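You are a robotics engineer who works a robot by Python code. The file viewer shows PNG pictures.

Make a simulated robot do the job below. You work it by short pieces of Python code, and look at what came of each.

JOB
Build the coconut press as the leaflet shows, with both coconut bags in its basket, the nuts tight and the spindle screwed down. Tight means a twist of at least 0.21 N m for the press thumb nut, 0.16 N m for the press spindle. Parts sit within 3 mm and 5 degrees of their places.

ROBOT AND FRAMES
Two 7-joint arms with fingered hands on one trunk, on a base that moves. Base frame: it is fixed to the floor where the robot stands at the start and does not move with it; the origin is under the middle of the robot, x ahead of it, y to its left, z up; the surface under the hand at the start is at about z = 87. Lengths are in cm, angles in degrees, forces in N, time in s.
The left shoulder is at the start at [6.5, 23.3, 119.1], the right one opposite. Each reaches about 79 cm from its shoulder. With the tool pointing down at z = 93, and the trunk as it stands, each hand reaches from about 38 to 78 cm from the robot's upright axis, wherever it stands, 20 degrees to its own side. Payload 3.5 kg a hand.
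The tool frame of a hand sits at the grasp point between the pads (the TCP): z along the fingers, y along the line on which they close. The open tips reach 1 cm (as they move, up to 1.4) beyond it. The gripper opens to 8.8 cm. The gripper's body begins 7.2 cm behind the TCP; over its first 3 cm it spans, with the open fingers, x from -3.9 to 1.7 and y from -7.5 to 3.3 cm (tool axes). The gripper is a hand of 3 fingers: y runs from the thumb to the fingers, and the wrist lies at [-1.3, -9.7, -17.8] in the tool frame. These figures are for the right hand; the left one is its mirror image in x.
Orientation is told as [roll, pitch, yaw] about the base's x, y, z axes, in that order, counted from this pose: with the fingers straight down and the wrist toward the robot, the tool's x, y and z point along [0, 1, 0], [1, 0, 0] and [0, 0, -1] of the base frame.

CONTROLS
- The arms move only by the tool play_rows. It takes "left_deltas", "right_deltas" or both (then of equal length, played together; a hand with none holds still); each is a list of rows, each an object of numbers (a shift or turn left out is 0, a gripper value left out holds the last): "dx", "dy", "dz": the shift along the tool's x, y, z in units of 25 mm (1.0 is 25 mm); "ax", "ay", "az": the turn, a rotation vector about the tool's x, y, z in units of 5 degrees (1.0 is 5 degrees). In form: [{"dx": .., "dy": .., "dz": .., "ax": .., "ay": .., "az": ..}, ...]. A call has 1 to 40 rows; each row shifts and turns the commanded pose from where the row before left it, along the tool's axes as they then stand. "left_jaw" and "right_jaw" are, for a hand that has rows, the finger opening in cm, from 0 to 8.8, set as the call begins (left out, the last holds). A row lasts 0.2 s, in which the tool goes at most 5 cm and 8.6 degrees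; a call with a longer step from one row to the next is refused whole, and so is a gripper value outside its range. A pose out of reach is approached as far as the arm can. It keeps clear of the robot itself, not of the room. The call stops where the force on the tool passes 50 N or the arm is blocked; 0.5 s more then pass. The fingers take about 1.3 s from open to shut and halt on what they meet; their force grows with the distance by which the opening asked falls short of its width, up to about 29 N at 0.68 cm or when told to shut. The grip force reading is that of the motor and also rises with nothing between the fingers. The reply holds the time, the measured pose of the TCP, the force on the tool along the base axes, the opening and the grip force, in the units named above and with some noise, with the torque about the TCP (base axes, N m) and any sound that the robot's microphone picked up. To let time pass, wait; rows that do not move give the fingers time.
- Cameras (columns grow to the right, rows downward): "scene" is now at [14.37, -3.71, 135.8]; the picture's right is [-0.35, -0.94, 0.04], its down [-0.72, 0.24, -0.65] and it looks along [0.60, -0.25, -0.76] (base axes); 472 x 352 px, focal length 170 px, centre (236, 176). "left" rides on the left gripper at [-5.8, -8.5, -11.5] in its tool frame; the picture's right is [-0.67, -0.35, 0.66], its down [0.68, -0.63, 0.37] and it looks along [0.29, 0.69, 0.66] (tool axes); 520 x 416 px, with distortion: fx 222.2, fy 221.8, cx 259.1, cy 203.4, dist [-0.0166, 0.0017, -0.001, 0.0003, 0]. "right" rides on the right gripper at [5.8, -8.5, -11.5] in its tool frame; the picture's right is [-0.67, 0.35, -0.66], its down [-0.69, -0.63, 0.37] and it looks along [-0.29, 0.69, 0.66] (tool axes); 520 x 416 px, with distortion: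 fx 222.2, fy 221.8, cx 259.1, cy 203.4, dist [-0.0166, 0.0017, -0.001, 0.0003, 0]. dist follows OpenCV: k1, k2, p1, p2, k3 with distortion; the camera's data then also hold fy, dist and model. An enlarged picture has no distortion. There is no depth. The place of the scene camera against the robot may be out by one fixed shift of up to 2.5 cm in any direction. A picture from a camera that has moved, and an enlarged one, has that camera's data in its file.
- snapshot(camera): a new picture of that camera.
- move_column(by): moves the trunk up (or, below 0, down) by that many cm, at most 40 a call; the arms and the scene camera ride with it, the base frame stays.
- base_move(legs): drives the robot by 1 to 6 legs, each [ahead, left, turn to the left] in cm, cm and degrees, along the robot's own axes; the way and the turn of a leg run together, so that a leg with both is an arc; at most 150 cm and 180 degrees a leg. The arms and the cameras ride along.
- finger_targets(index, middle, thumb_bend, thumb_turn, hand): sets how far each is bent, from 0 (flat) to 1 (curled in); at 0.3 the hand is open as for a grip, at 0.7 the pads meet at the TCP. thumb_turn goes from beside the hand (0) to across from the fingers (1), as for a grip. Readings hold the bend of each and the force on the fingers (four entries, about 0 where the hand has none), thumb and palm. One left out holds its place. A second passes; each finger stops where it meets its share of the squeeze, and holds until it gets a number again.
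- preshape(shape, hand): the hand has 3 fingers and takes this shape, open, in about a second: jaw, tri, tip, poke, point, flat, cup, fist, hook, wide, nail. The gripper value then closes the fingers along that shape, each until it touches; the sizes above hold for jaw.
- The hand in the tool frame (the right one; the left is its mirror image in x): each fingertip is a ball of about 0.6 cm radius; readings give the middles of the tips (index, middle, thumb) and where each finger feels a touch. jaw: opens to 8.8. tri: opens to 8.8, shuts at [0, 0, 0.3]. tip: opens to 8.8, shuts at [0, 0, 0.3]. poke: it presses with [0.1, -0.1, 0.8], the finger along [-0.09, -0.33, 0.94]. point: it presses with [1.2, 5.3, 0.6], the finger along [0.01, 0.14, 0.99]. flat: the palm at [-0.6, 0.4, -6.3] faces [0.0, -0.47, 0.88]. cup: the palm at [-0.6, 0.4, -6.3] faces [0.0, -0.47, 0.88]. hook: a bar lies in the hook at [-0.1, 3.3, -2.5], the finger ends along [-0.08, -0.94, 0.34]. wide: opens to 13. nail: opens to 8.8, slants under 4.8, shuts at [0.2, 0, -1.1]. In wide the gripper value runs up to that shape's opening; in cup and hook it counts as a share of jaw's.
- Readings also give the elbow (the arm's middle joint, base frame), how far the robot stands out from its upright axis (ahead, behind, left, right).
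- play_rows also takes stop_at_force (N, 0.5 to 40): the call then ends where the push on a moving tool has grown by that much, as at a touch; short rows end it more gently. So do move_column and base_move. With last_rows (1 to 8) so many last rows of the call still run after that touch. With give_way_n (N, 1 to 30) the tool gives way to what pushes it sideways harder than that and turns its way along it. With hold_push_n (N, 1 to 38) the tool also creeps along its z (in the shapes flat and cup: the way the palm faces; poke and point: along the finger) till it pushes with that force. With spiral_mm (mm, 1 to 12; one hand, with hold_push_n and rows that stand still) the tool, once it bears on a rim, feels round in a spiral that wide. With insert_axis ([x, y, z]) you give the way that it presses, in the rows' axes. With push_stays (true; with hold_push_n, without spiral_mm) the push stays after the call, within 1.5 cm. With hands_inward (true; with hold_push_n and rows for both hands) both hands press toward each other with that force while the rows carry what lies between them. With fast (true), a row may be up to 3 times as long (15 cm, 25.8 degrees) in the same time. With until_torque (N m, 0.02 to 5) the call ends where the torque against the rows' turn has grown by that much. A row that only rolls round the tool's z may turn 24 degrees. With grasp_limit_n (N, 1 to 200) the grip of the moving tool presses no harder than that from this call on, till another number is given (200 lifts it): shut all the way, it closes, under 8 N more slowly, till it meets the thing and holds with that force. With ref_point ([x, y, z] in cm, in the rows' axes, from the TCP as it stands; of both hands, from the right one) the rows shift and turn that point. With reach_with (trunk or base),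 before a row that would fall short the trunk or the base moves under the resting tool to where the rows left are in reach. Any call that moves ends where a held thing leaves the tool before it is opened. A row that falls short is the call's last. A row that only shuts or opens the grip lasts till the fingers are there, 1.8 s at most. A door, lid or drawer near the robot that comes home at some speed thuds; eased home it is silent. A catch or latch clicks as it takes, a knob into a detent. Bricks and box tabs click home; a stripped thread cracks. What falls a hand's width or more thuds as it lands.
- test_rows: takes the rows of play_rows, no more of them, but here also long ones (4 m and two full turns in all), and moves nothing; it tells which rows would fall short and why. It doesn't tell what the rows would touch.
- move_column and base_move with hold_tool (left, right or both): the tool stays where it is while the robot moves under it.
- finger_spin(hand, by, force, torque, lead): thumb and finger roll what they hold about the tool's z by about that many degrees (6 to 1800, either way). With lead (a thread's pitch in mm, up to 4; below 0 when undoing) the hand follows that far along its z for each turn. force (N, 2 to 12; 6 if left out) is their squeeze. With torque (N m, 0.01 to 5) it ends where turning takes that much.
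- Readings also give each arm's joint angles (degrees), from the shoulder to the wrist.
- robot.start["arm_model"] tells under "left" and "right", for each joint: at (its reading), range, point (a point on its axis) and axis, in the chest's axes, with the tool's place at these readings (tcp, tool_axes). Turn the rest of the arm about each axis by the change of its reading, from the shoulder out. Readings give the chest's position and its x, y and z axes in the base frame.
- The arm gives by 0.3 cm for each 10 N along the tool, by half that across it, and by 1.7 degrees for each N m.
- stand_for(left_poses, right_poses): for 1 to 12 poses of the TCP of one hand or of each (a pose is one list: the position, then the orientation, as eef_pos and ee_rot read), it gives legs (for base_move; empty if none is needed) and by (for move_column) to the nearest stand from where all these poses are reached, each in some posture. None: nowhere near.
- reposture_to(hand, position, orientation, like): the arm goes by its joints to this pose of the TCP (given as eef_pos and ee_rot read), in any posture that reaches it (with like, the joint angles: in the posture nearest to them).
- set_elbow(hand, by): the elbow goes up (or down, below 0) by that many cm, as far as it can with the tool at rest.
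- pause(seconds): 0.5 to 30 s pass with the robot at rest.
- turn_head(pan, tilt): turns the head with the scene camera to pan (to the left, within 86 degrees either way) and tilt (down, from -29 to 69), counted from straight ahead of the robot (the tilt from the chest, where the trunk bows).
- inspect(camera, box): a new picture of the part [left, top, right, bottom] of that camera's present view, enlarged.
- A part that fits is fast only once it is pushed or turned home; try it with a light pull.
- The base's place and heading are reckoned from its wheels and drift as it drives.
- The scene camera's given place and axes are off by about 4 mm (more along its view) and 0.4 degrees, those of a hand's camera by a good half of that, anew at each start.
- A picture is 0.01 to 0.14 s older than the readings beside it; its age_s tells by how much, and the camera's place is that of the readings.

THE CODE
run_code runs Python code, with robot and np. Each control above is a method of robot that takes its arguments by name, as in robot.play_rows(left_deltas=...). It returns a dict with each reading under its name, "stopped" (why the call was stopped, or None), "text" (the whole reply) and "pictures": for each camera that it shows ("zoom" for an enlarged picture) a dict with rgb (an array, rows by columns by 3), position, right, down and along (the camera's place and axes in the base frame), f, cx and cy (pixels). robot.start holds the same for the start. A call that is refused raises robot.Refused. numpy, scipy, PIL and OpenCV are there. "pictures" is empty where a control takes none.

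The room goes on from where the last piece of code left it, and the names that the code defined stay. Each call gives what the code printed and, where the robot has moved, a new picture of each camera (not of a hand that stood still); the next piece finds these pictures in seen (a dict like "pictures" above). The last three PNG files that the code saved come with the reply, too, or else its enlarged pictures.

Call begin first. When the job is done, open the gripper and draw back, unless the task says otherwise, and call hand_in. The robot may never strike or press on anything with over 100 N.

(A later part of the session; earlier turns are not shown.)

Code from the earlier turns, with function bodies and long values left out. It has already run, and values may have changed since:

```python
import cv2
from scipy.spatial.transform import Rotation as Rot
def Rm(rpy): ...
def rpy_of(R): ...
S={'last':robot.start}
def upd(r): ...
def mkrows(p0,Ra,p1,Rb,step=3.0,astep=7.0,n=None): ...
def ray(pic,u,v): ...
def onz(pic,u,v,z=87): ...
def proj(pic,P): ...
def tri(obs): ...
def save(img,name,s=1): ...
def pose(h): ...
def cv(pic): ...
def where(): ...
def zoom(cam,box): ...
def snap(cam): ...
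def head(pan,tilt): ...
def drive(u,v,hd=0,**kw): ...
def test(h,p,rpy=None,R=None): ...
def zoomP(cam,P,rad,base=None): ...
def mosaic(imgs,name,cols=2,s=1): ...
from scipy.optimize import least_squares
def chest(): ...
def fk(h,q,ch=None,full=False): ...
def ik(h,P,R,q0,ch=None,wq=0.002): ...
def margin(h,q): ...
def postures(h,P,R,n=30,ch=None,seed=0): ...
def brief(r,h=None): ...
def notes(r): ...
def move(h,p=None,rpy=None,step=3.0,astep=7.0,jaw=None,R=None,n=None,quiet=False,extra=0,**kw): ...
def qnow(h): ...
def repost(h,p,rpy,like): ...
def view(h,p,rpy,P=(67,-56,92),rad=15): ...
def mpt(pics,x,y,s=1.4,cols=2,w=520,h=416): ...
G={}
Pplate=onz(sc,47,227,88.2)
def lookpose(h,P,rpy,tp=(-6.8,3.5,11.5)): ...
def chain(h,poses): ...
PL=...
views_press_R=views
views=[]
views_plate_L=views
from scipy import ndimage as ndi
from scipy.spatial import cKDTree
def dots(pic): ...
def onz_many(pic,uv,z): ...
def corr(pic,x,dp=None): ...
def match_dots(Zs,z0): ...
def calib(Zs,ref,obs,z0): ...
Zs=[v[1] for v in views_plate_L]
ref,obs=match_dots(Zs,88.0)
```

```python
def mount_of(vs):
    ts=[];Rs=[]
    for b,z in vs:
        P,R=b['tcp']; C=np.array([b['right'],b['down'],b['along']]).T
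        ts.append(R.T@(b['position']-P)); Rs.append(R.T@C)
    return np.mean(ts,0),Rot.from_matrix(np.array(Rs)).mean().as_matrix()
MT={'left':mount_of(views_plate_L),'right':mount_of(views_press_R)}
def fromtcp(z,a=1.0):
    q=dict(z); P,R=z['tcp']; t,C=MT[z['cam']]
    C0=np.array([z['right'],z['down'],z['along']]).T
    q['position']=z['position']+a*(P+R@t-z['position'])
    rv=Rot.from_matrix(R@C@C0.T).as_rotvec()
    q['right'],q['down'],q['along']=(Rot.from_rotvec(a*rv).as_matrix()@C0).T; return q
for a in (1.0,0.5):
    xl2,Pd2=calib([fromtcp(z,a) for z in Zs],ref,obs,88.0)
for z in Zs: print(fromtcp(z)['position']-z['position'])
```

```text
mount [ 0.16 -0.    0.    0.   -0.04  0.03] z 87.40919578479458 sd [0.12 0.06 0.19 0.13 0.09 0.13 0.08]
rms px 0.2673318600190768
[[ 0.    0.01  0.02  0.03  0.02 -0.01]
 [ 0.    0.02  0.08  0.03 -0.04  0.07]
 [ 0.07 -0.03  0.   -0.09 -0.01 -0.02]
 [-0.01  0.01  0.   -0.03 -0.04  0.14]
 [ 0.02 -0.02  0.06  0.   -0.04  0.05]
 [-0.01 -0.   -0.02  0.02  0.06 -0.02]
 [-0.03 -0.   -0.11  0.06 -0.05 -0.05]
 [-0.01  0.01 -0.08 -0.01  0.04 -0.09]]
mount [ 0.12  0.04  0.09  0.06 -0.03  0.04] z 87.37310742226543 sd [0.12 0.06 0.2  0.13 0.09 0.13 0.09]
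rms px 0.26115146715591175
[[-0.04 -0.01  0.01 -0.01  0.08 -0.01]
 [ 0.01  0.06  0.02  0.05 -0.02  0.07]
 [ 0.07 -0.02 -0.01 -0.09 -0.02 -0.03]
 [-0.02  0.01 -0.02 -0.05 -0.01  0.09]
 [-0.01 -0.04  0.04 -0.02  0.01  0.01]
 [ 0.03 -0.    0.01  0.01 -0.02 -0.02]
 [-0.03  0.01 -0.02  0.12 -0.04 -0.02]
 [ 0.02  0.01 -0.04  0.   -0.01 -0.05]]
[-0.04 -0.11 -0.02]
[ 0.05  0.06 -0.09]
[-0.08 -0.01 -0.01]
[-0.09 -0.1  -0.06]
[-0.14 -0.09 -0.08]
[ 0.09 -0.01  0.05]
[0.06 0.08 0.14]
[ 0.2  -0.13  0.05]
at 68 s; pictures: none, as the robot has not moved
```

```python
XM={'left':xl2,'right':np.zeros(6),'scene':np.zeros(6)}
def fix(z):
    if z.get('fixed'): return z
    q=corr(fromtcp(z,0.5) if z['cam']!='scene' else z,XM[z['cam']]); q['fixed']=True; return q
def notes(r):
    if r['stopped']: print('STOPPED',r['stopped'])
    std=('time:','left_','right_','trunk travel','robot x','stands out','chest ','head pan')
    for l in r['text'].split('\n'):
        if (not l.startswith(std) or 'touch' in l) and 'joints allow' not in l: print('  >',l)
def look(h,p,rpy,P,rad,**kw):
    if p is not None: move(h,p,rpy,quiet=True,extra=2,**kw)
    z=zoomP(h,P,rad); return fix(z)
Ppan=np.array([67.2,-5.5,88.5])
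PL=[(lookpose('left',Ppan,o,tp),o) for o,tp in [([0,0,10],(-6.8,3.5,11)),([0,0,70],(-7,0,11)),([0,15,40],(-6,-2,12))]]
chain('left',PL)
move('left',[52,0,106],[0,5,10],quiet=True)
Zp=[look('left',p,o,Ppan,8) for p,o in PL]
mosaic(Zp,'m.png',2,1.4)
```

```text
[62.57  0.59 99.5 ] [0, 0, 10] [ 71.  92. -78.  68. 116. -48.  17.] 0.01 48
[60.62 -3.11 99.5 ] [0, 0, 70] [ 84.  86. -88.  82.  92. -89. 120.] 0.01 52
[67.2   2.33 99.57] [0, 15, 40] [ 82.  60. -71.  12. 111. -80.  36.] 0.54 10
  > left hand out of reach, approached as far as the arm can: row 5 (row 5: the arm is stretched; short by 0.7 cm and 3.0 degrees)
at 75 s; pictures: scene, left, m.png
```

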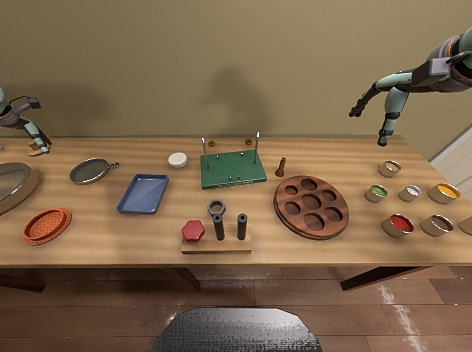

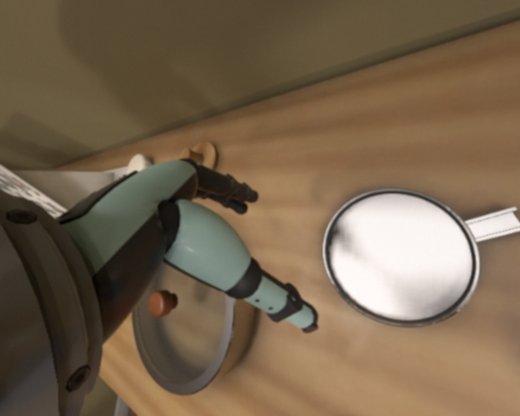

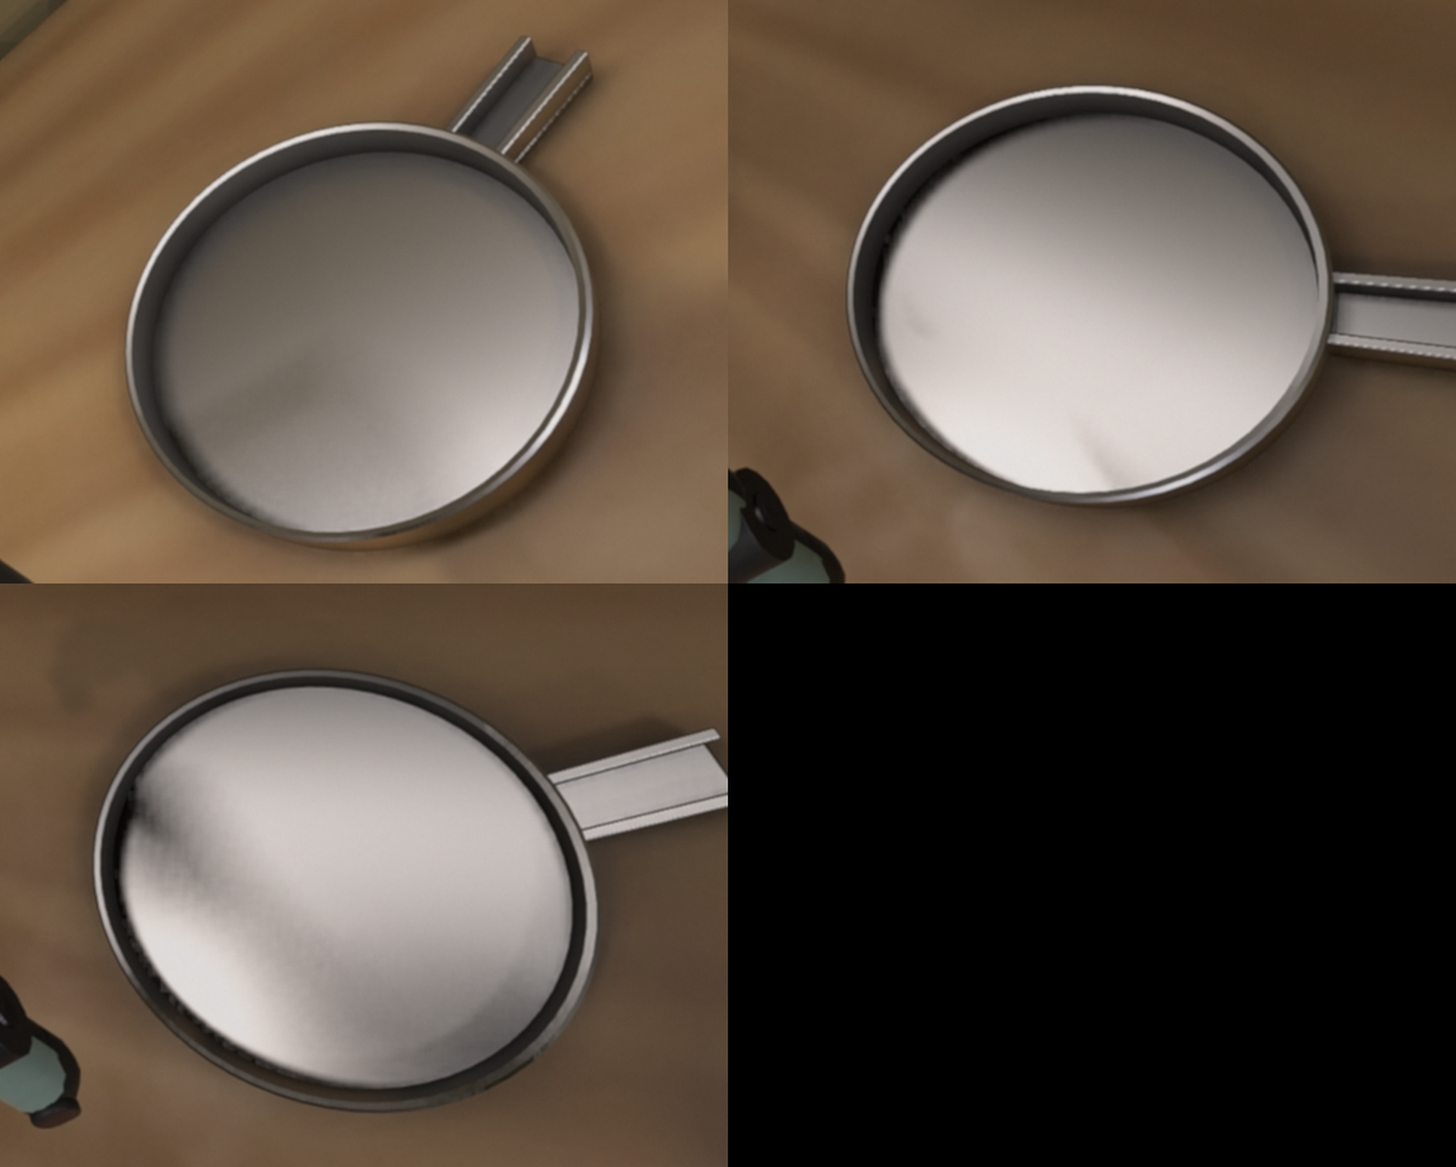

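```python
def fitcircle(pts,x0,fixz=None,fixr=None,pr=True):
    rays=[ray(*p) for p in pts]
    def f(x):
        z=x[2] if fixz is None else fixz; r=x[3] if fixr is None else fixr
        res=[np.linalg.norm((o+d*(z-o[2])/d[2])[:2]-x[:2])-r for o,d in rays]
        return np.r_[res,(x[2]-(x0[2] if fixz is None else fixz))*(1e-3 if fixz is None else 1),(x[3]-(x0[3] if fixr is None else fixr))*(1e-3 if fixr is None else 1)]
    s=least_squares(f,x0,loss='soft_l1',f_scale=0.05)
    if pr: print('circle',s.x,'rms',round(float(np.sqrt(np.mean(s.fun**2))),3))
    return s.x
def ortho(pic,c,z,half=8,px=520,grid=1.0):
    """top view at height z: up = +u, left = +v"""
    s=2*half/px; j,i=np.meshgrid(np.arange(px),np.arange(px))
    P=np.stack([c[0]+half-(i+.5)*s,c[1]+half-(j+.5)*s,np.full(i.shape,z)],-1).reshape(-1,3)
    uv=proj(pic,P).reshape(px,px,2).astype(np.float32)
    im=cv2.remap(pic['rgb'],uv[...,0],uv[...,1],cv2.INTER_CUBIC)
    o=dict(rgb=im,c=np.array(c[:2],float),half=half,px=px,z=z); return o
def oxy(o,P):
    s=2*o['half']/o['px']; P=np.atleast_2d(P); return np.stack([(o['c'][1]+o['half']-P[:,1])/s-.5,(o['c'][0]+o['half']-P[:,0])/s-.5],-1)
def opt(o,x,y):
    s=2*o['half']/o['px']; return np.array([o['c'][0]+o['half']-(y+.5)*s,o['c'][1]+o['half']-(x+.5)*s,o['z']])
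def circ(c,r,n=72,R=None):
    a=np.linspace(0,2*np.pi,n,endpoint=False); d=np.c_[np.cos(a),np.sin(a),0*a]*r
    return np.array(c[:3])+(d if R is None else d@R.T)
def draw(pic,pts,col=(0,255,0),rad=0.7):
    im=np.ascontiguousarray(pic['rgb']).copy(); uv=oxy(pic,pts) if 'half' in pic else proj(pic,pts)
    for u,v in uv:
        if abs(u)<1e4 and abs(v)<1e4: cv2.circle(im,(int(round(u*16)),int(round(v*16))),int(rad*16),col,-1,cv2.LINE_AA,4)
    q=dict(pic); q['rgb']=im; return q
cl=[(126,352),(160,248),(250,152),(370,123),(455,134),(540,185),(594,300),(150,442),(230,515),(847,300),(880,198),(980,112),(1090,86),(1200,110),(1300,195),(1333,280),(880,392),(970,470),(94,862),(125,760),(220,685),(315,668),(430,690),(548,776),(597,915),(560,1030),(380,1111),(200,1050),(120,960)]
cp=fitcircle([mpt(Zp,*c) for c in cl],[67,-5,88.6,5.5])
a,e=tri([mpt(Zp,528,38),mpt(Zp,716,730)]); print(a,e)
b,e=tri([mpt(Zp,454,131),mpt(Zp,1334,273),mpt(Zp,549,775)]); print(b,e)
c,e=tri([mpt(Zp,508,157),mpt(Zp,1328,343),mpt(Zp,586,840)]); print(c,e)
d=onz(*mpt(Zp,588,54),a[2]); print(d)
mosaic([draw(ortho(z,cp,cp[2],10),circ(cp,cp[3])) for z in Zp],'m.png',3,1)
```

```text
circle [67.04 -4.3  88.6   6.12] rms 0.075
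[ 71.08 -12.85  88.11] [0.02, 0.02]
[69.93 -9.85 88.22] [0.12, 0.09, 0.04]
[ 68.33 -10.39  88.15] [0.05, 0.05, 0.03]
[ 69.57 -13.37  88.11]
at 75 s; pictures: m.png
```

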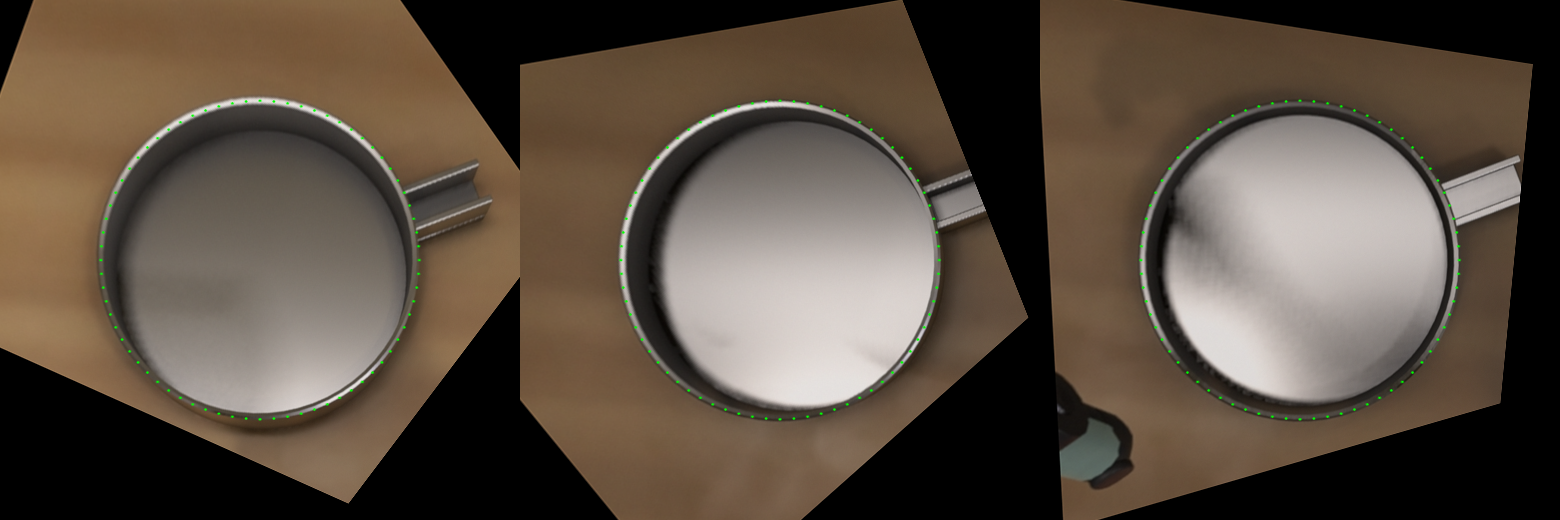

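```python
PAN=dict(c=cp[:3].copy(),r=6.15,hd=-69.5)
move('left',[56,-10,110],[0,0,20],quiet=True)
Pc=np.array([66.4,-57.4,92])
PL=[([60,-47,110],[0,0,-10]),([64,-46,109],[0,15,-35]),([60,-56,109],[0,15,15]),([54,-50,108],[0,0,-15])]
chain('left',PL)
move('left',[56,-40,112],[0,0,0],quiet=True)
Zb=[];Zb2=[]
for p,o in PL:
    Zb.append(look('left',p,o,Pc,15))
    Zb2.append([fix(zoomP('left',G[k],4)) for k in ('pBL','pBR')]+[fix(zoomP('left',(G['pFL']+G['pFR'])/2,4))]+[fix(zoomP('left',P,4)) for P in ([65.3,-48.8,102],[67.3,-66,102])])
mosaic(Zb,'m.png',2,1.4)
mosaic(sum(Zb2,[]),'m2.png',5,0.6)
```

```text
[ 60 -47 110] [0, 0, -10] [103.  61. -78. 107.  98. -84.  90.] 0.0 37
[ 64 -46 109] [0, 15, -35] [ 97.  51. -69.  79. 119. -93.  44.] 0.01 45
[ 60 -56 109] [0, 15, 15] [115.  38. -90.  82. 122. -98. 114.] 0.01 42
[ 54 -50 108] [0, 0, -15] [105.  61. -81. 120.  95. -84.  99.] 0.01 24
at 87 s; pictures: scene, left, m.png, m2.png
```

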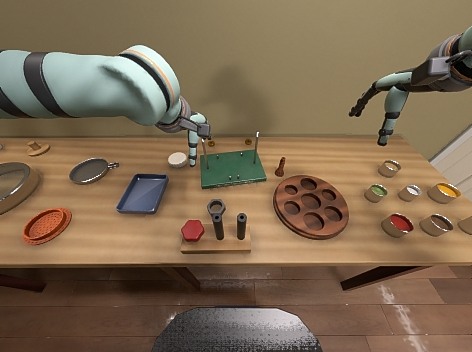

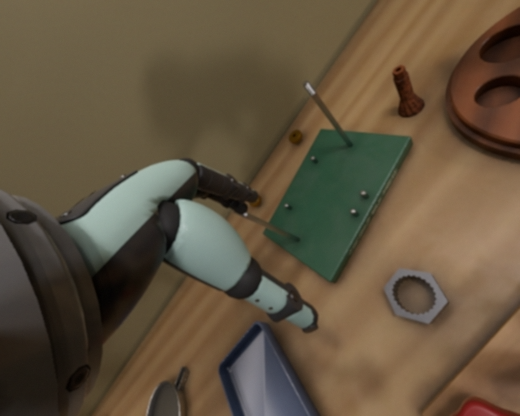

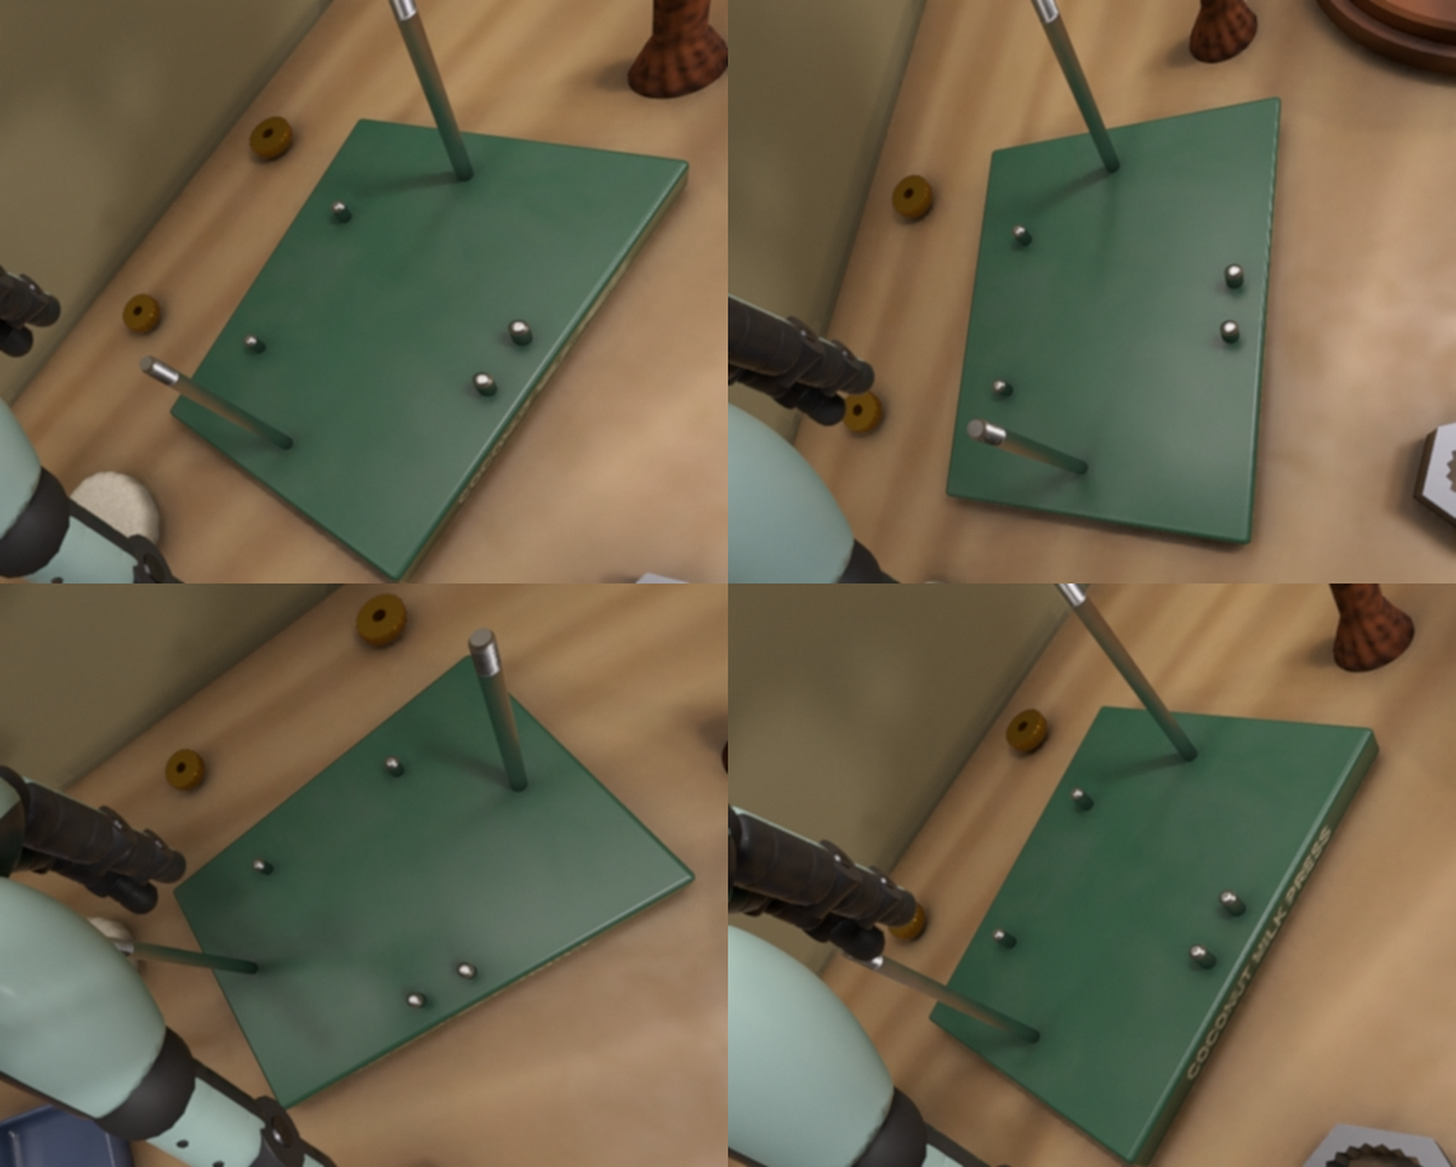

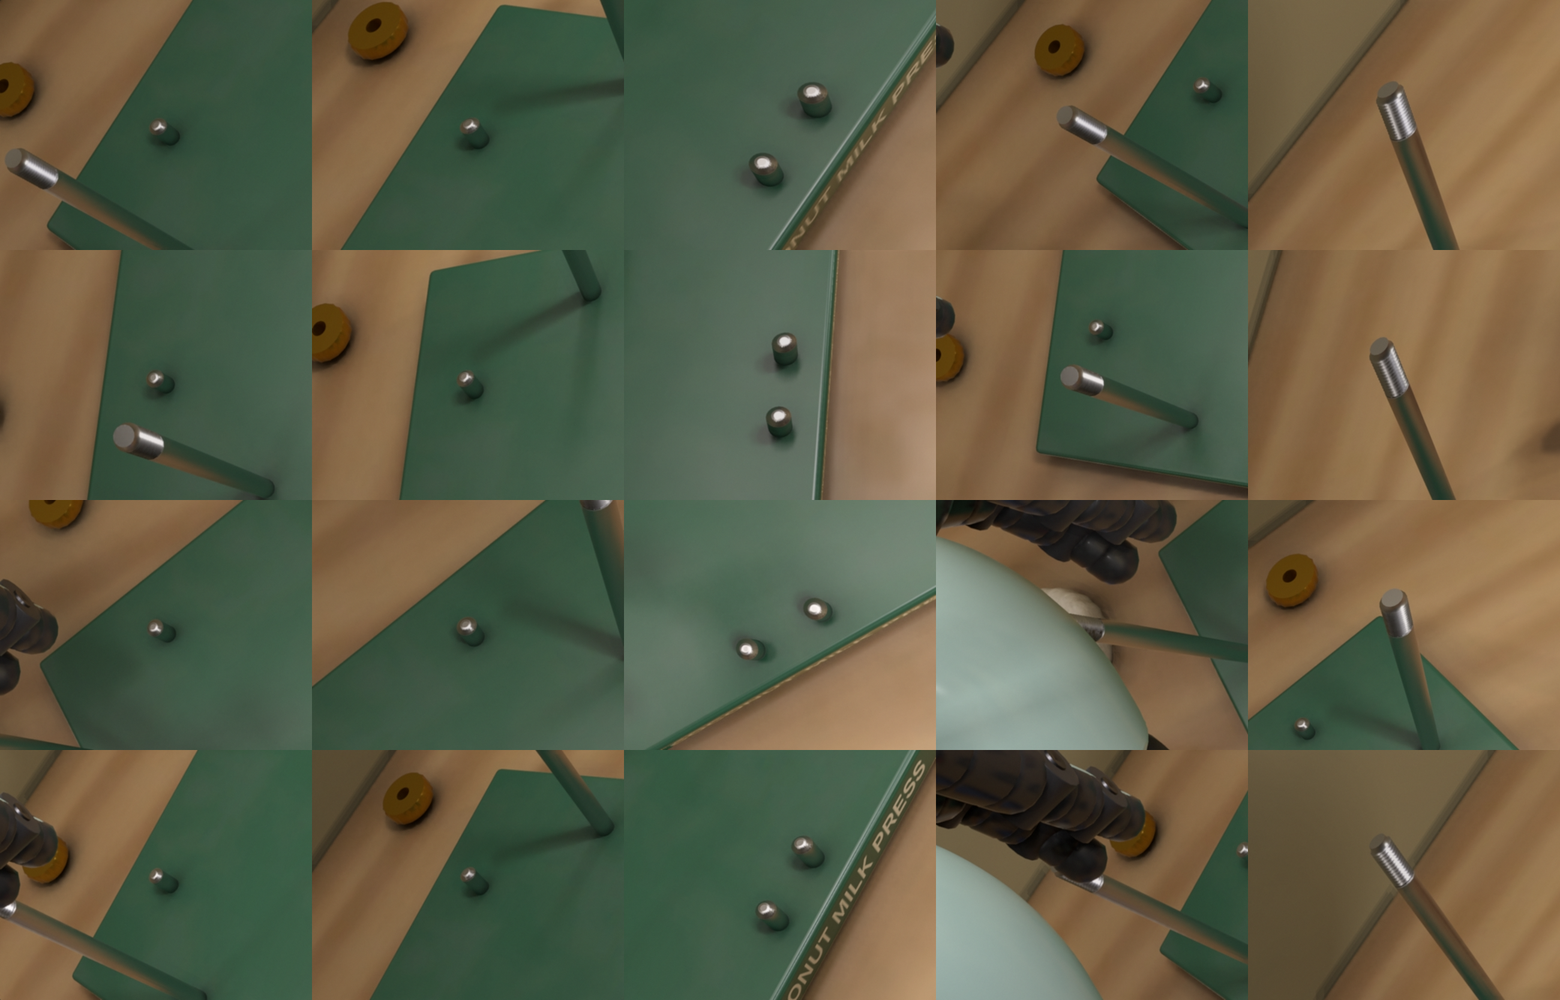

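```python
ZZ=sum(Zb2,[])
F2={'tipL':[(1067,116),(1072,377),(15,159),(124,436)],'tipR':[(1391,91),(1382,346),(1394,598),(1381,842)],
'pBL':[(159,128),(155,380),(156,628),(158,877)],'pBR':[(470,127),(466,379),(467,626),(470,875)],
'pFL':[(762,162),(780,415),(746,648),(765,910)],'pFR':[(812,91),(786,342),(815,607),(802,844)],
'nutR':[(374,26),(319,328),(1290,576),(404,794)]}
G2={}
for k,v in F2.items():
    G2[k],e=tri([mpt(ZZ,*xy,s=0.6,cols=5) for xy in v]); print(k,G2[k],e, G.get(k))
F3={'nutL':[(138,311),(857,410),(181,767)],'footL':[(287,443),(1082,467),(252,968),(1034,1036)],'footR':[(464,175),(1112,166),(518,784),(1190,754)],
'cBL':[(170,411),(947,494),(173,892),(929,1017)],'cBR':[(360,119),(993,151),(1102,706)],'cFR':[(689,162),(1280,97),(694,877),(1371,728)],'cFL':[(1249,542),(285,1108),(1128,1160)]}
for k,v in F3.items():
    G2[k],e=tri([mpt(Zb,*xy) for xy in v]); print(k,G2[k],e, G.get(k))
c=(G2['tipL']+G2['tipR'])/2; d=G2['tipL']-G2['tipR']; hd=np.degrees(np.arctan2(d[1],d[0]))-90; print(c,hd,np.linalg.norm(d))
def rz(a): return Rot.from_euler('z',a,degrees=True).as_matrix()
for k,v in G2.items():
    q=rz(-hd)@(v-[c[0],c[1],0]); print(k,q,round(np.hypot(*q[:2]),2),round(np.degrees(np.arctan2(q[1],q[0])),1))
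```

```text
tipL [ 65.55 -48.61 102.8 ] [0.04, 0.03, 0.03, 0.06] [ 65.26 -48.84 103.29]
tipR [ 67.55 -66.14 103.16] [0.11, 0.05, 0.04, 0.07] None
pBL [ 70.63 -52.02  90.26] [0.07, 0.07, 0.04, 0.04] [ 70.57 -52.09  90.71]
pBR [ 71.81 -61.47  90.34] [0.08, 0.05, 0.04, 0.07] [ 71.66 -61.4   90.81]
pFL [ 59.79 -56.77  90.58] [0.02, 0.05, 0.05, 0.04] [ 59.92 -56.79  90.76]
pFR [ 60.16 -59.61  90.51] [0.03, 0.01, 0.05, 0.03] [ 60.29 -59.58  90.75]
nutR [ 82.01 -65.07  88.33] [0.09, 0.09, 0.03, 0.05] [ 81.74 -64.93  88.74]
nutL [ 81.38 -48.84  88.48] [0.1, 0.1, 0.04] [ 81.16 -48.92  88.79]
footL [ 65.28 -48.68  89.33] [0.07, 0.05, 0.07, 0.02] [ 65.38 -48.81  89.62]
footR [ 67.59 -66.03  89.29] [0.08, 0.09, 0.06, 0.1] [ 67.38 -65.98  90.05]
cBL [ 72.65 -45.19  89.26] [0.04, 0.07, 0.05, 0.03] [ 72.78 -45.21  89.27]
cBR [ 75.78 -67.68  88.95] [0.1, 0.04, 0.06] [ 75.66 -67.5   89.16]
cFR [ 60.07 -69.56  89.1 ] [0.09, 0.05, 0.05, 0.1] None
cFL [ 57.3  -47.18  89.02] [0.02, 0.06, 0.06] [ 57.41 -47.23  89.24]
[ 66.55 -57.37 102.98] 6.499887260850372 17.64273945523771
tipL [  0.     8.82 102.8 ] 8.82 90.0
tipR [ -0.    -8.82 103.16] 8.82 -90.0
pBL [ 4.66  4.86 90.26] 6.73 46.2
pBR [ 4.77 -4.66 90.34] 6.67 -44.4
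pFL [-6.65  1.36 90.58] 6.79 168.4
pFR [-6.6  -1.5  90.51] 6.77 -167.2
nutR [14.49 -9.4  88.33] 17.27 -33.0
nutL [15.7   6.8  88.48] 17.11 23.4
footL [-0.28  8.78 89.33] 8.78 91.8
footR [ 0.05 -8.72 89.29] 8.72 -89.6
cBL [ 7.44 11.42 89.26] 13.63 56.9
cBR [  8.   -11.28  88.95] 13.83 -54.7
cFR [ -7.82 -11.38  89.1 ] 13.81 -124.5
cFL [-8.04 11.18 89.02] 13.77 125.7
at 87 s; pictures: none, as the robot has not moved
```

```python
PR=dict(c=np.array([66.5,-57.35]),hd=6.9,top=89.15,tip=103.0,half=8.8)
yawP=PR['hd']-26; yawG=yawP+(PAN['hd']-(PR['hd']-180)); print(yawP,yawG)
chain('left',[([58,-25,110],[0,0,30]),([67,-4.3,100],[0,0,yawG]),([67,-4.3,89],[0,0,yawG]),([67,-4.3,108],[0,0,yawG]),([62,-35,110],[0,0,30]),([66.5,-57.3,108],[0,0,yawP]),([66.5,-57.3,91],[0,0,yawP])])
move('left',[58,-25,110],[0,0,30],quiet=True)
move('left',[*PAN['c'][:2],98],[0,0,yawG])
r=upd(robot.preshape(shape='wide',hand='left')); print(r['left_fingertips'],r['left_finger_gap'],r['left_bend'])
for g in (12.4,13):
    r=move('left',jaw=g,extra=4,quiet=True); print(r['left_fingertips'],r['left_finger_gap'],r['left_bend'])
```

```text
-19.1 84.5
[ 58 -25 110] [0, 0, 30] [101.  88. -83. 114. 101. -98. 112.] 0.0 30
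[ 67.   -4.3 100. ] [0, 0, 84.5] [ 88.  67. -90.  54. 100. -99. 126.] 0.01 46
[67.  -4.3 89. ] [0, 0, 84.5] [ 78.  60. -92.  47.  94. -85. 125.] 0.0 45
[ 67.   -4.3 108. ] [0, 0, 84.5] [  96.   68.  -89.   51.  104. -108.  123.] 0.0 49
[ 62 -35 110] [0, 0, 30] [ 104.   68.  -82.  104.  104. -106.  124.] 0.0 40
[ 66.5 -57.3 108. ] [0, 0, -19.1] [ 99.  39. -72.  80.  94. -81.  73.] 0.01 62
[ 66.5 -57.3  91. ] [0, 0, -19.1] [ 84.  33. -79.  78.  71. -66.  75.] 0.0 56
left pos [66.91 -4.23 98.09] rot [ 0.2  0.1 84.8] F [0.71 0.37 0.7 ] T [-0.02 -0.02 -0.03] gap 8.78 gf 0.1 ff [0.0, 0.2, 0.0, 0.1, 0.0, 0.0] q [ 88  68 -92  55 100 -97 127]
[[-0.5, 6.69, -0.85], [0.93, 7.01, -0.96], [0.07, -6.97, -1.2]] 11.93 [0.13, 0.16, 0.0, 1.0]
[[-0.5, 6.69, -1.01], [0.96, 6.76, -0.85], [-0.01, -6.82, -1.04]] 12.46 [0.16, 0.18, 0.0, 1.0]
[[-0.57, 7.1, -1.18], [0.93, 7.11, -1.07], [0.02, -7.04, -1.29]] 13.01 [0.13, 0.15, 0.0, 1.0]
at 95 s; pictures: scene, left
```

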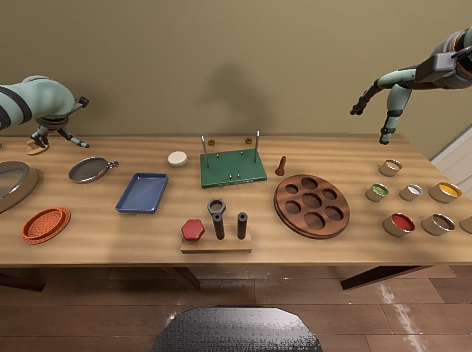

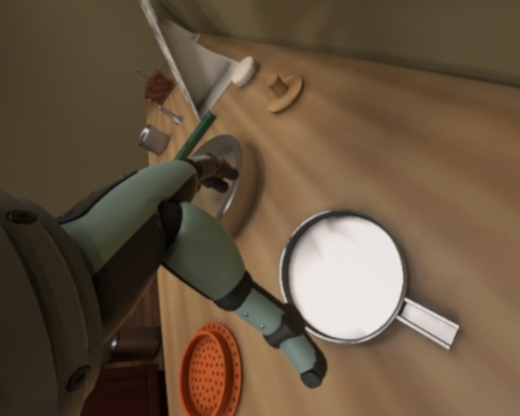

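```python
print(pose('left')[0])
def tips(h):
    P,R=pose(h); return np.array([P+R@np.array(t) for t in S['last'][h+'_fingertips']])
Tg=PAN['c'][:2]-(Rm([0,0,yawG])@np.array([0.1,0.03,0]))[:2]
r=move('left',[*Tg,90.3],[0,0,yawG],step=1.5,extra=2)
print(tips('left'))
z=fix(zoomP('left',PAN['c'],9))
o=ortho(z,PAN['c'],88.6,10)
mosaic([draw(draw(z,circ(PAN['c'],6.15)),tips('left'),(255,0,0),2),draw(draw(o,circ(PAN['c'],6.15)),tips('left'),(255,0,0),2)],'m.png',2,1.4)
```

```text
[66.93 -4.11 98.28]
left pos [67.39 -4.62 90.14] rot [-0.4  0.3 84.7] F [-0.94  0.5  -0.4 ] T [ 0.02 -0.    0.01] gap 13.01 gf 0.0 ff [0.0, 0.1, 0.1, 0.0, 0.0, 0.0] q [ 80  62 -92  50  95 -87 126]
[[ 68.6    2.4   91.29]
 [ 67.11   2.55  91.17]
 [ 66.71 -11.62  91.47]]
at 97 s; pictures: scene, left, m.png
```

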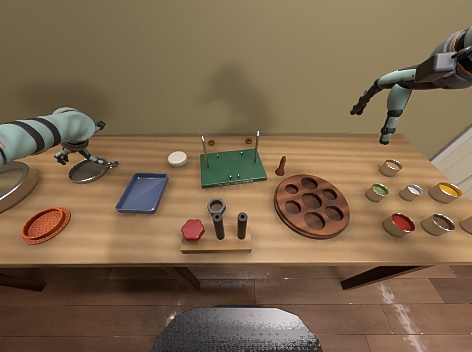

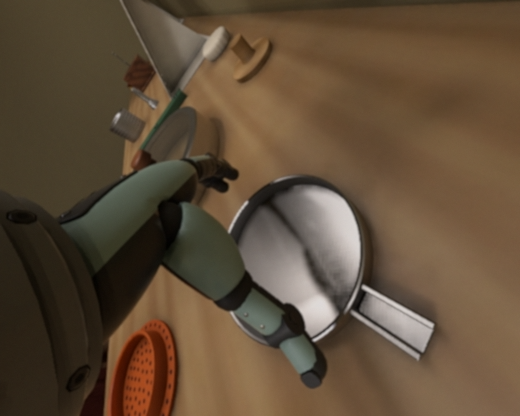

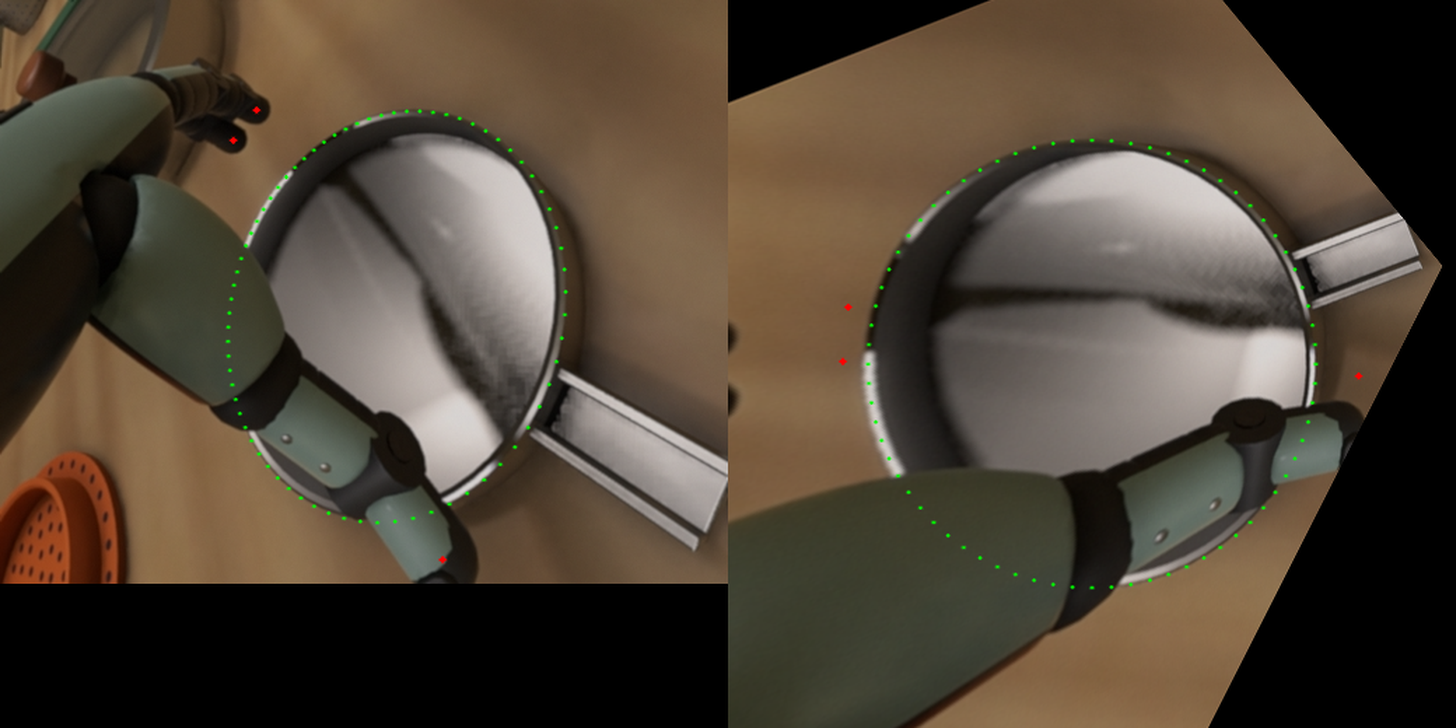

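```python
move('left',[67,-4.3,100],quiet=True)
Pplate=np.r_[Pd2[:,:2].mean(0),87.4]
move('left',lookpose('left',Pplate,[0,15,50],(-7,0,11)),[0,15,50],quiet=True,extra=2)
def rel(h,d,step=1.5,extra=2,Rcur=None,**kw):
    P,R=pose(h); R=R if Rcur is None else Rcur
    rows=mkrows(np.zeros(3),R,np.array(d,float),R,step)+[{'dx':0}]*extra
    return upd(robot.play_rows(**{h+'_deltas':rows},**kw))
def pnp(z,Pd):
    d=dots(z); xy=onz_many(z,d,Pd[0,2])[:,:2]; dd,ii=cKDTree(Pd[:,:2]).query(xy); s=dd<0.35
    def f(x): return (proj(corr(z,np.zeros(6),x),Pd[ii[s]])-d[s]).ravel()
    sol=least_squares(f,np.zeros(6),loss='soft_l1',f_scale=0.4); return corr(z,np.zeros(6),sol.x)
cum=np.zeros(3); log=[]
Pp=Pplate
for d in ([0,0,0],[0,0,0],[0.2,0,0],[0.2,0,0],[-0.2,0,0],[0,0.2,0],[0,0.2,0],[0,-0.4,0],[0,0,-2],[0,0,2],[3,0,0],[-3,0,0],[-0.2,0,0]):
    r=rel('left',d); cum+=d
    z0=zoomP('left',Pplate,6.5); z=fix(z0); zt=pnp(z,Pd2)
    P,R=pose('left')
    # where does a point fixed in the camera (first: the plate centre) go
    def pt(zz,loc): return zz['position']+np.array([zz['right'],zz['down'],zz['along']]).T@loc
    if not log: locs=[np.array([zz['right'],zz['down'],zz['along']])@(Pplate-zz['position']) for zz in (zt,z0)]; loct=R.T@(Pplate-P)
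    log.append(1); print(cum,'true-cmd',pt(zt,locs[0])-Pplate-cum,'tcp-cmd',P+R@loct-Pplate-cum,'cam-cmd',pt(z0,locs[1])-Pplate-cum, 'rawtcp',P-cum,rpy_of(R))
```

```text
[0. 0. 0.] true-cmd [-0. -0.  0.] tcp-cmd [0. 0. 0.] cam-cmd [-0. -0.  0.] rawtcp [42.11  4.08 98.09] [ 0.3 15.2 50. ]
[0. 0. 0.] true-cmd [-0.01  0.    0.01] tcp-cmd [-0.    0.02  0.01] cam-cmd [-0.01 -0.    0.  ] rawtcp [42.1   4.08 98.1 ] [ 0.3 15.1 50. ]
[0.2 0.  0. ] true-cmd [-0.   -0.03 -0.09] tcp-cmd [ 0.12 -0.05 -0.1 ] cam-cmd [ 0.1  -0.16 -0.22] rawtcp [42.21  4.01 97.99] [ 0.3 15.1 50. ]
[0.4 0.  0. ] true-cmd [-0.1  -0.07 -0.07] tcp-cmd [ 0.03  0.03 -0.12] cam-cmd [-0.06 -0.1  -0.11] rawtcp [42.13  4.09 97.97] [ 0.3 15.1 50. ]
[0.2 0.  0. ] true-cmd [-0.07 -0.12 -0.04] tcp-cmd [-0.11 -0.04 -0.06] cam-cmd [-0.1  -0.15 -0.05] rawtcp [41.98  4.02 98.03] [ 0.3 15.1 50. ]
[0.2 0.2 0. ] true-cmd [-0.06 -0.13 -0.01] tcp-cmd [-0.04 -0.06 -0.06] cam-cmd [ 0.04 -0.28 -0.1 ] rawtcp [42.07  4.01 98.03] [ 0.3 15.2 50. ]
[0.2 0.4 0. ] true-cmd [-0.05 -0.13 -0.07] tcp-cmd [-0.05 -0.1  -0.01] cam-cmd [ 0.2  -0.17 -0.14] rawtcp [42.06  3.98 98.08] [ 0.3 15.2 50. ]
[0.2 0.  0. ] true-cmd [-0.06 -0.07 -0.06] tcp-cmd [ 0.02  0.01 -0.11] cam-cmd [ 0.06 -0.13 -0.11] rawtcp [42.12  4.07 97.98] [ 0.3 15.1 50. ]
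[ 0.2  0.  -2. ] true-cmd [-0.04 -0.07 -0.11] tcp-cmd [ 0.07 -0.02 -0.11] cam-cmd [ 0.07  0.01 -0.2 ] rawtcp [42.17  4.04 97.98] [ 0.3 15.1 50. ]
[0.2 0.  0. ] true-cmd [ 0.02 -0.11 -0.1 ] tcp-cmd [ 0.13 -0.04  0.01] cam-cmd [ 0.19 -0.04 -0.05] rawtcp [42.23  4.02 98.1 ] [ 0.3 15.1 50. ]
[3.2 0.  0. ] true-cmd [ 0.13 -0.14 -0.02] tcp-cmd [ 0.14 -0.1   0.01] cam-cmd [ 0.16 -0.19  0.03] rawtcp [42.25  3.98 98.1 ] [ 0.3 15.2 50. ]
[0.2 0.  0. ] true-cmd [ 0.08 -0.1  -0.08] tcp-cmd [ 0.08 -0.11  0.01] cam-cmd [ 0.16 -0.07 -0.1 ] rawtcp [42.19  3.96 98.1 ] [ 0.3 15.2 50. ]
[0. 0. 0.] true-cmd [ 0.04 -0.09 -0.05] tcp-cmd [ 0.09 -0.12 -0.07] cam-cmd [-0.03 -0.14 -0.1 ] rawtcp [42.2   3.96 98.02] [ 0.3 15.2 50. ]
at 111 s; pictures: scene, left, 225_zoom.png, 228_zoom.png, 231_zoom.png
```

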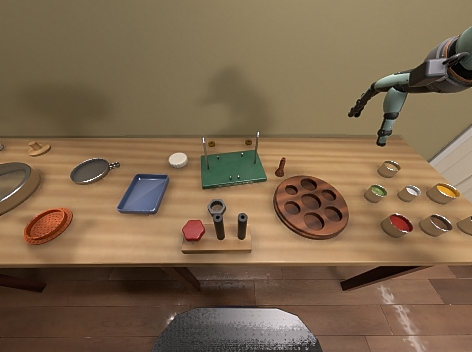

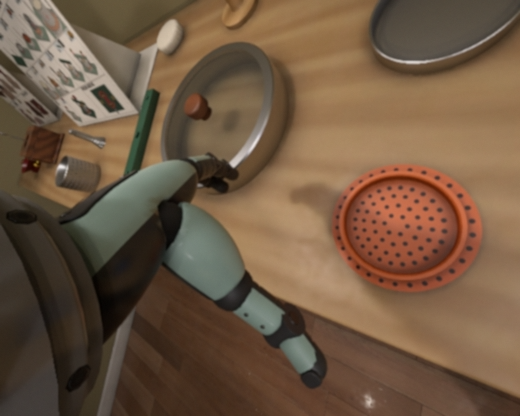

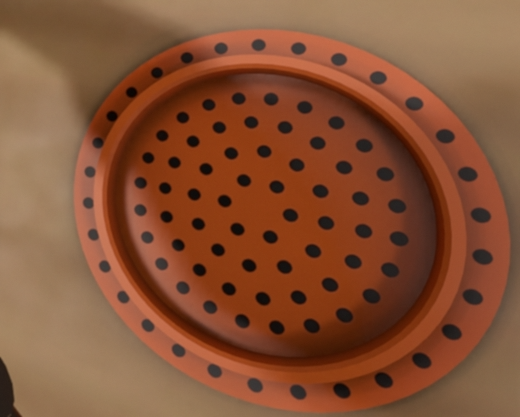

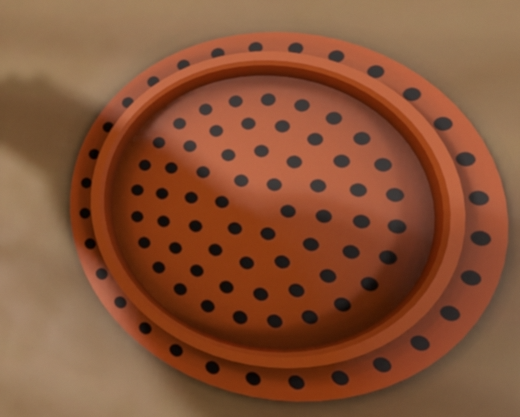

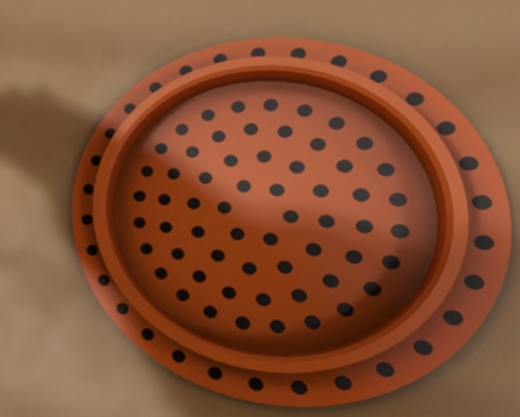

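```python
CMD={}
def sync(h): CMD[h]=pose(h)
def cmd(h):
    if h not in CMD or np.linalg.norm(CMD[h][0]-pose(h)[0])>0.9: sync(h)
    return CMD[h]
def fix(z):
    if z.get('fixed'): return z
    q=corr(fromtcp(z,0.7) if z['cam']!='scene' else z,XM[z['cam']]); q['fixed']=True; return q
def move(h,p=None,rpy=None,step=3.0,astep=7.0,jaw=None,R=None,n=None,quiet=False,extra=0,d=None,free=True,**kw):
    p0,Ra=cmd(h)
    Rb=R if R is not None else (Ra if rpy is None else Rm(rpy))
    if d is not None: p=p0+np.array(d,float)
    if p is None: p=p0
    p=np.array(p,float)
    rows=mkrows(p0,Ra,p,Rb,step,astep,n)+[{'dx':0}]*extra
    bad=False
    while rows:
        a={h+'_deltas':rows[:40]}; rows=rows[40:]
        if jaw is not None: a[h+'_jaw']=jaw
        r=upd(robot.play_rows(**a,**kw))
        if r['stopped'] or 'out of reach' in r['text']: bad=True; break
    P,Rr=pose(h)
    if bad or 'hold_push_n' in kw or 'give_way_n' in kw: sync(h)
    elif free:
        g=0.3; CMD[h]=(p+g*(P-p),Rot.from_rotvec(g*Rot.from_matrix(Rr@Rb.T).as_rotvec()).as_matrix()@Rb)
    else: CMD[h]=(p,Rb)
    if not quiet: brief(r,h)
    else: notes(r)
    return r
def drive(u,v,hd=-2,**kw):
    (p,h0)=where(); d=np.array([u,v])-p
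    c,s=np.cos(np.radians(h0)),np.sin(np.radians(h0))
    leg=[float(c*d[0]+s*d[1]),float(-s*d[0]+c*d[1]),float(hd-h0)]
    r=upd(robot.base_move(legs=[leg],**kw)); notes(r); CMD.clear()
    where(); return r
def calib_a(Zs,a):
    return calib([fromtcp(z,a) for z in Zs],ref,obs,87.4)
import io,contextlib
with contextlib.redirect_stdout(io.StringIO()): XM['left'],Pd2=calib_a(Zs,0.7)
print(XM['left'])
Tg=PAN['c'][:2]+[0,0.05]-(Rm([0,0,yawG])@np.array([0.1,0.03,0]))[:2]
move('left',[*Tg,99],[0,0,yawG])
move('left',[*Tg,93],[0,0,yawG],extra=1)
move('left',[*Tg,90],[0,0,yawG],step=1.5,extra=1)
r=move('left',[*Tg,87.1],[0,0,yawG],step=0.4,extra=2,stop_at_force=2.5)
print(Tg,tips('left'))
z=fix(zoomP('left',PAN['c'],10))
mosaic([draw(draw(z,circ(PAN['c'],6.15)),tips('left'),(255,0,0),2),zoomP('scene',PAN['c'],10)],'m.png',2,1.3)
```

```text
[ 0.15  0.02  0.07  0.04 -0.04  0.03]
left pos [67.16 -4.27 99.05] rot [ 0.   0.  84.3] F [-0.28  0.75  0.1 ] T [-0.   -0.02  0.02] gap 13.01 gf 0.1 ff [0.0, 0.0, 0.1, 0.0, 0.0, 0.1] q [ 86  67 -88  54  98 -98 126]
left pos [67.1  -4.36 92.99] rot [-0.1 -0.1 84.2] F [-0.54  0.87 -0.4 ] T [-0.03  0.01  0.  ] gap 13.01 gf 0.0 ff [0.0, 0.0, 0.1, 0.1, 0.0, 0.1] q [ 82  64 -92  52  96 -90 126]
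left pos [67.16 -4.19 90.  ] rot [-0.1  0.  84.2] F [1.51 0.24 0.4 ] T [0.01 0.04 0.05] gap 13.01 gf 0.1 ff [0.0, 0.0, 0.0, 0.0, 0.0, 0.0] q [ 79  61 -92  49  94 -86 125]
left pos [67.18 -4.36 87.52] rot [ 0.1  0.2 84.1] F [-1.15 -0.64  1.5 ] T [-0.09  0.01 -0.04] gap 13.01 gf 0.1 ff [0.1, 0.0, 0.0, 0.0, 1.7, 0.1] q [ 76  59 -92  45  93 -83 124]
STOPPED stopped in row 9 (left hand): the force on the tool changed by as much as was asked; the commanded pose now lies on the row's line, as far along as the tool got
  > left_touch: [-, -, [-0.08, -6.12, -1.4]]
  > stopped in row 9 (left hand): the force on the tool changed by as much as was asked; the commanded pose now lies on the row's line, as far along as the tool got
[67.14 -4.29] [[ 68.48   2.65  88.67]
 [ 66.99   2.81  88.57]
 [ 66.44 -11.36  88.83]]
at 118 s; pictures: scene, left, m.png
```

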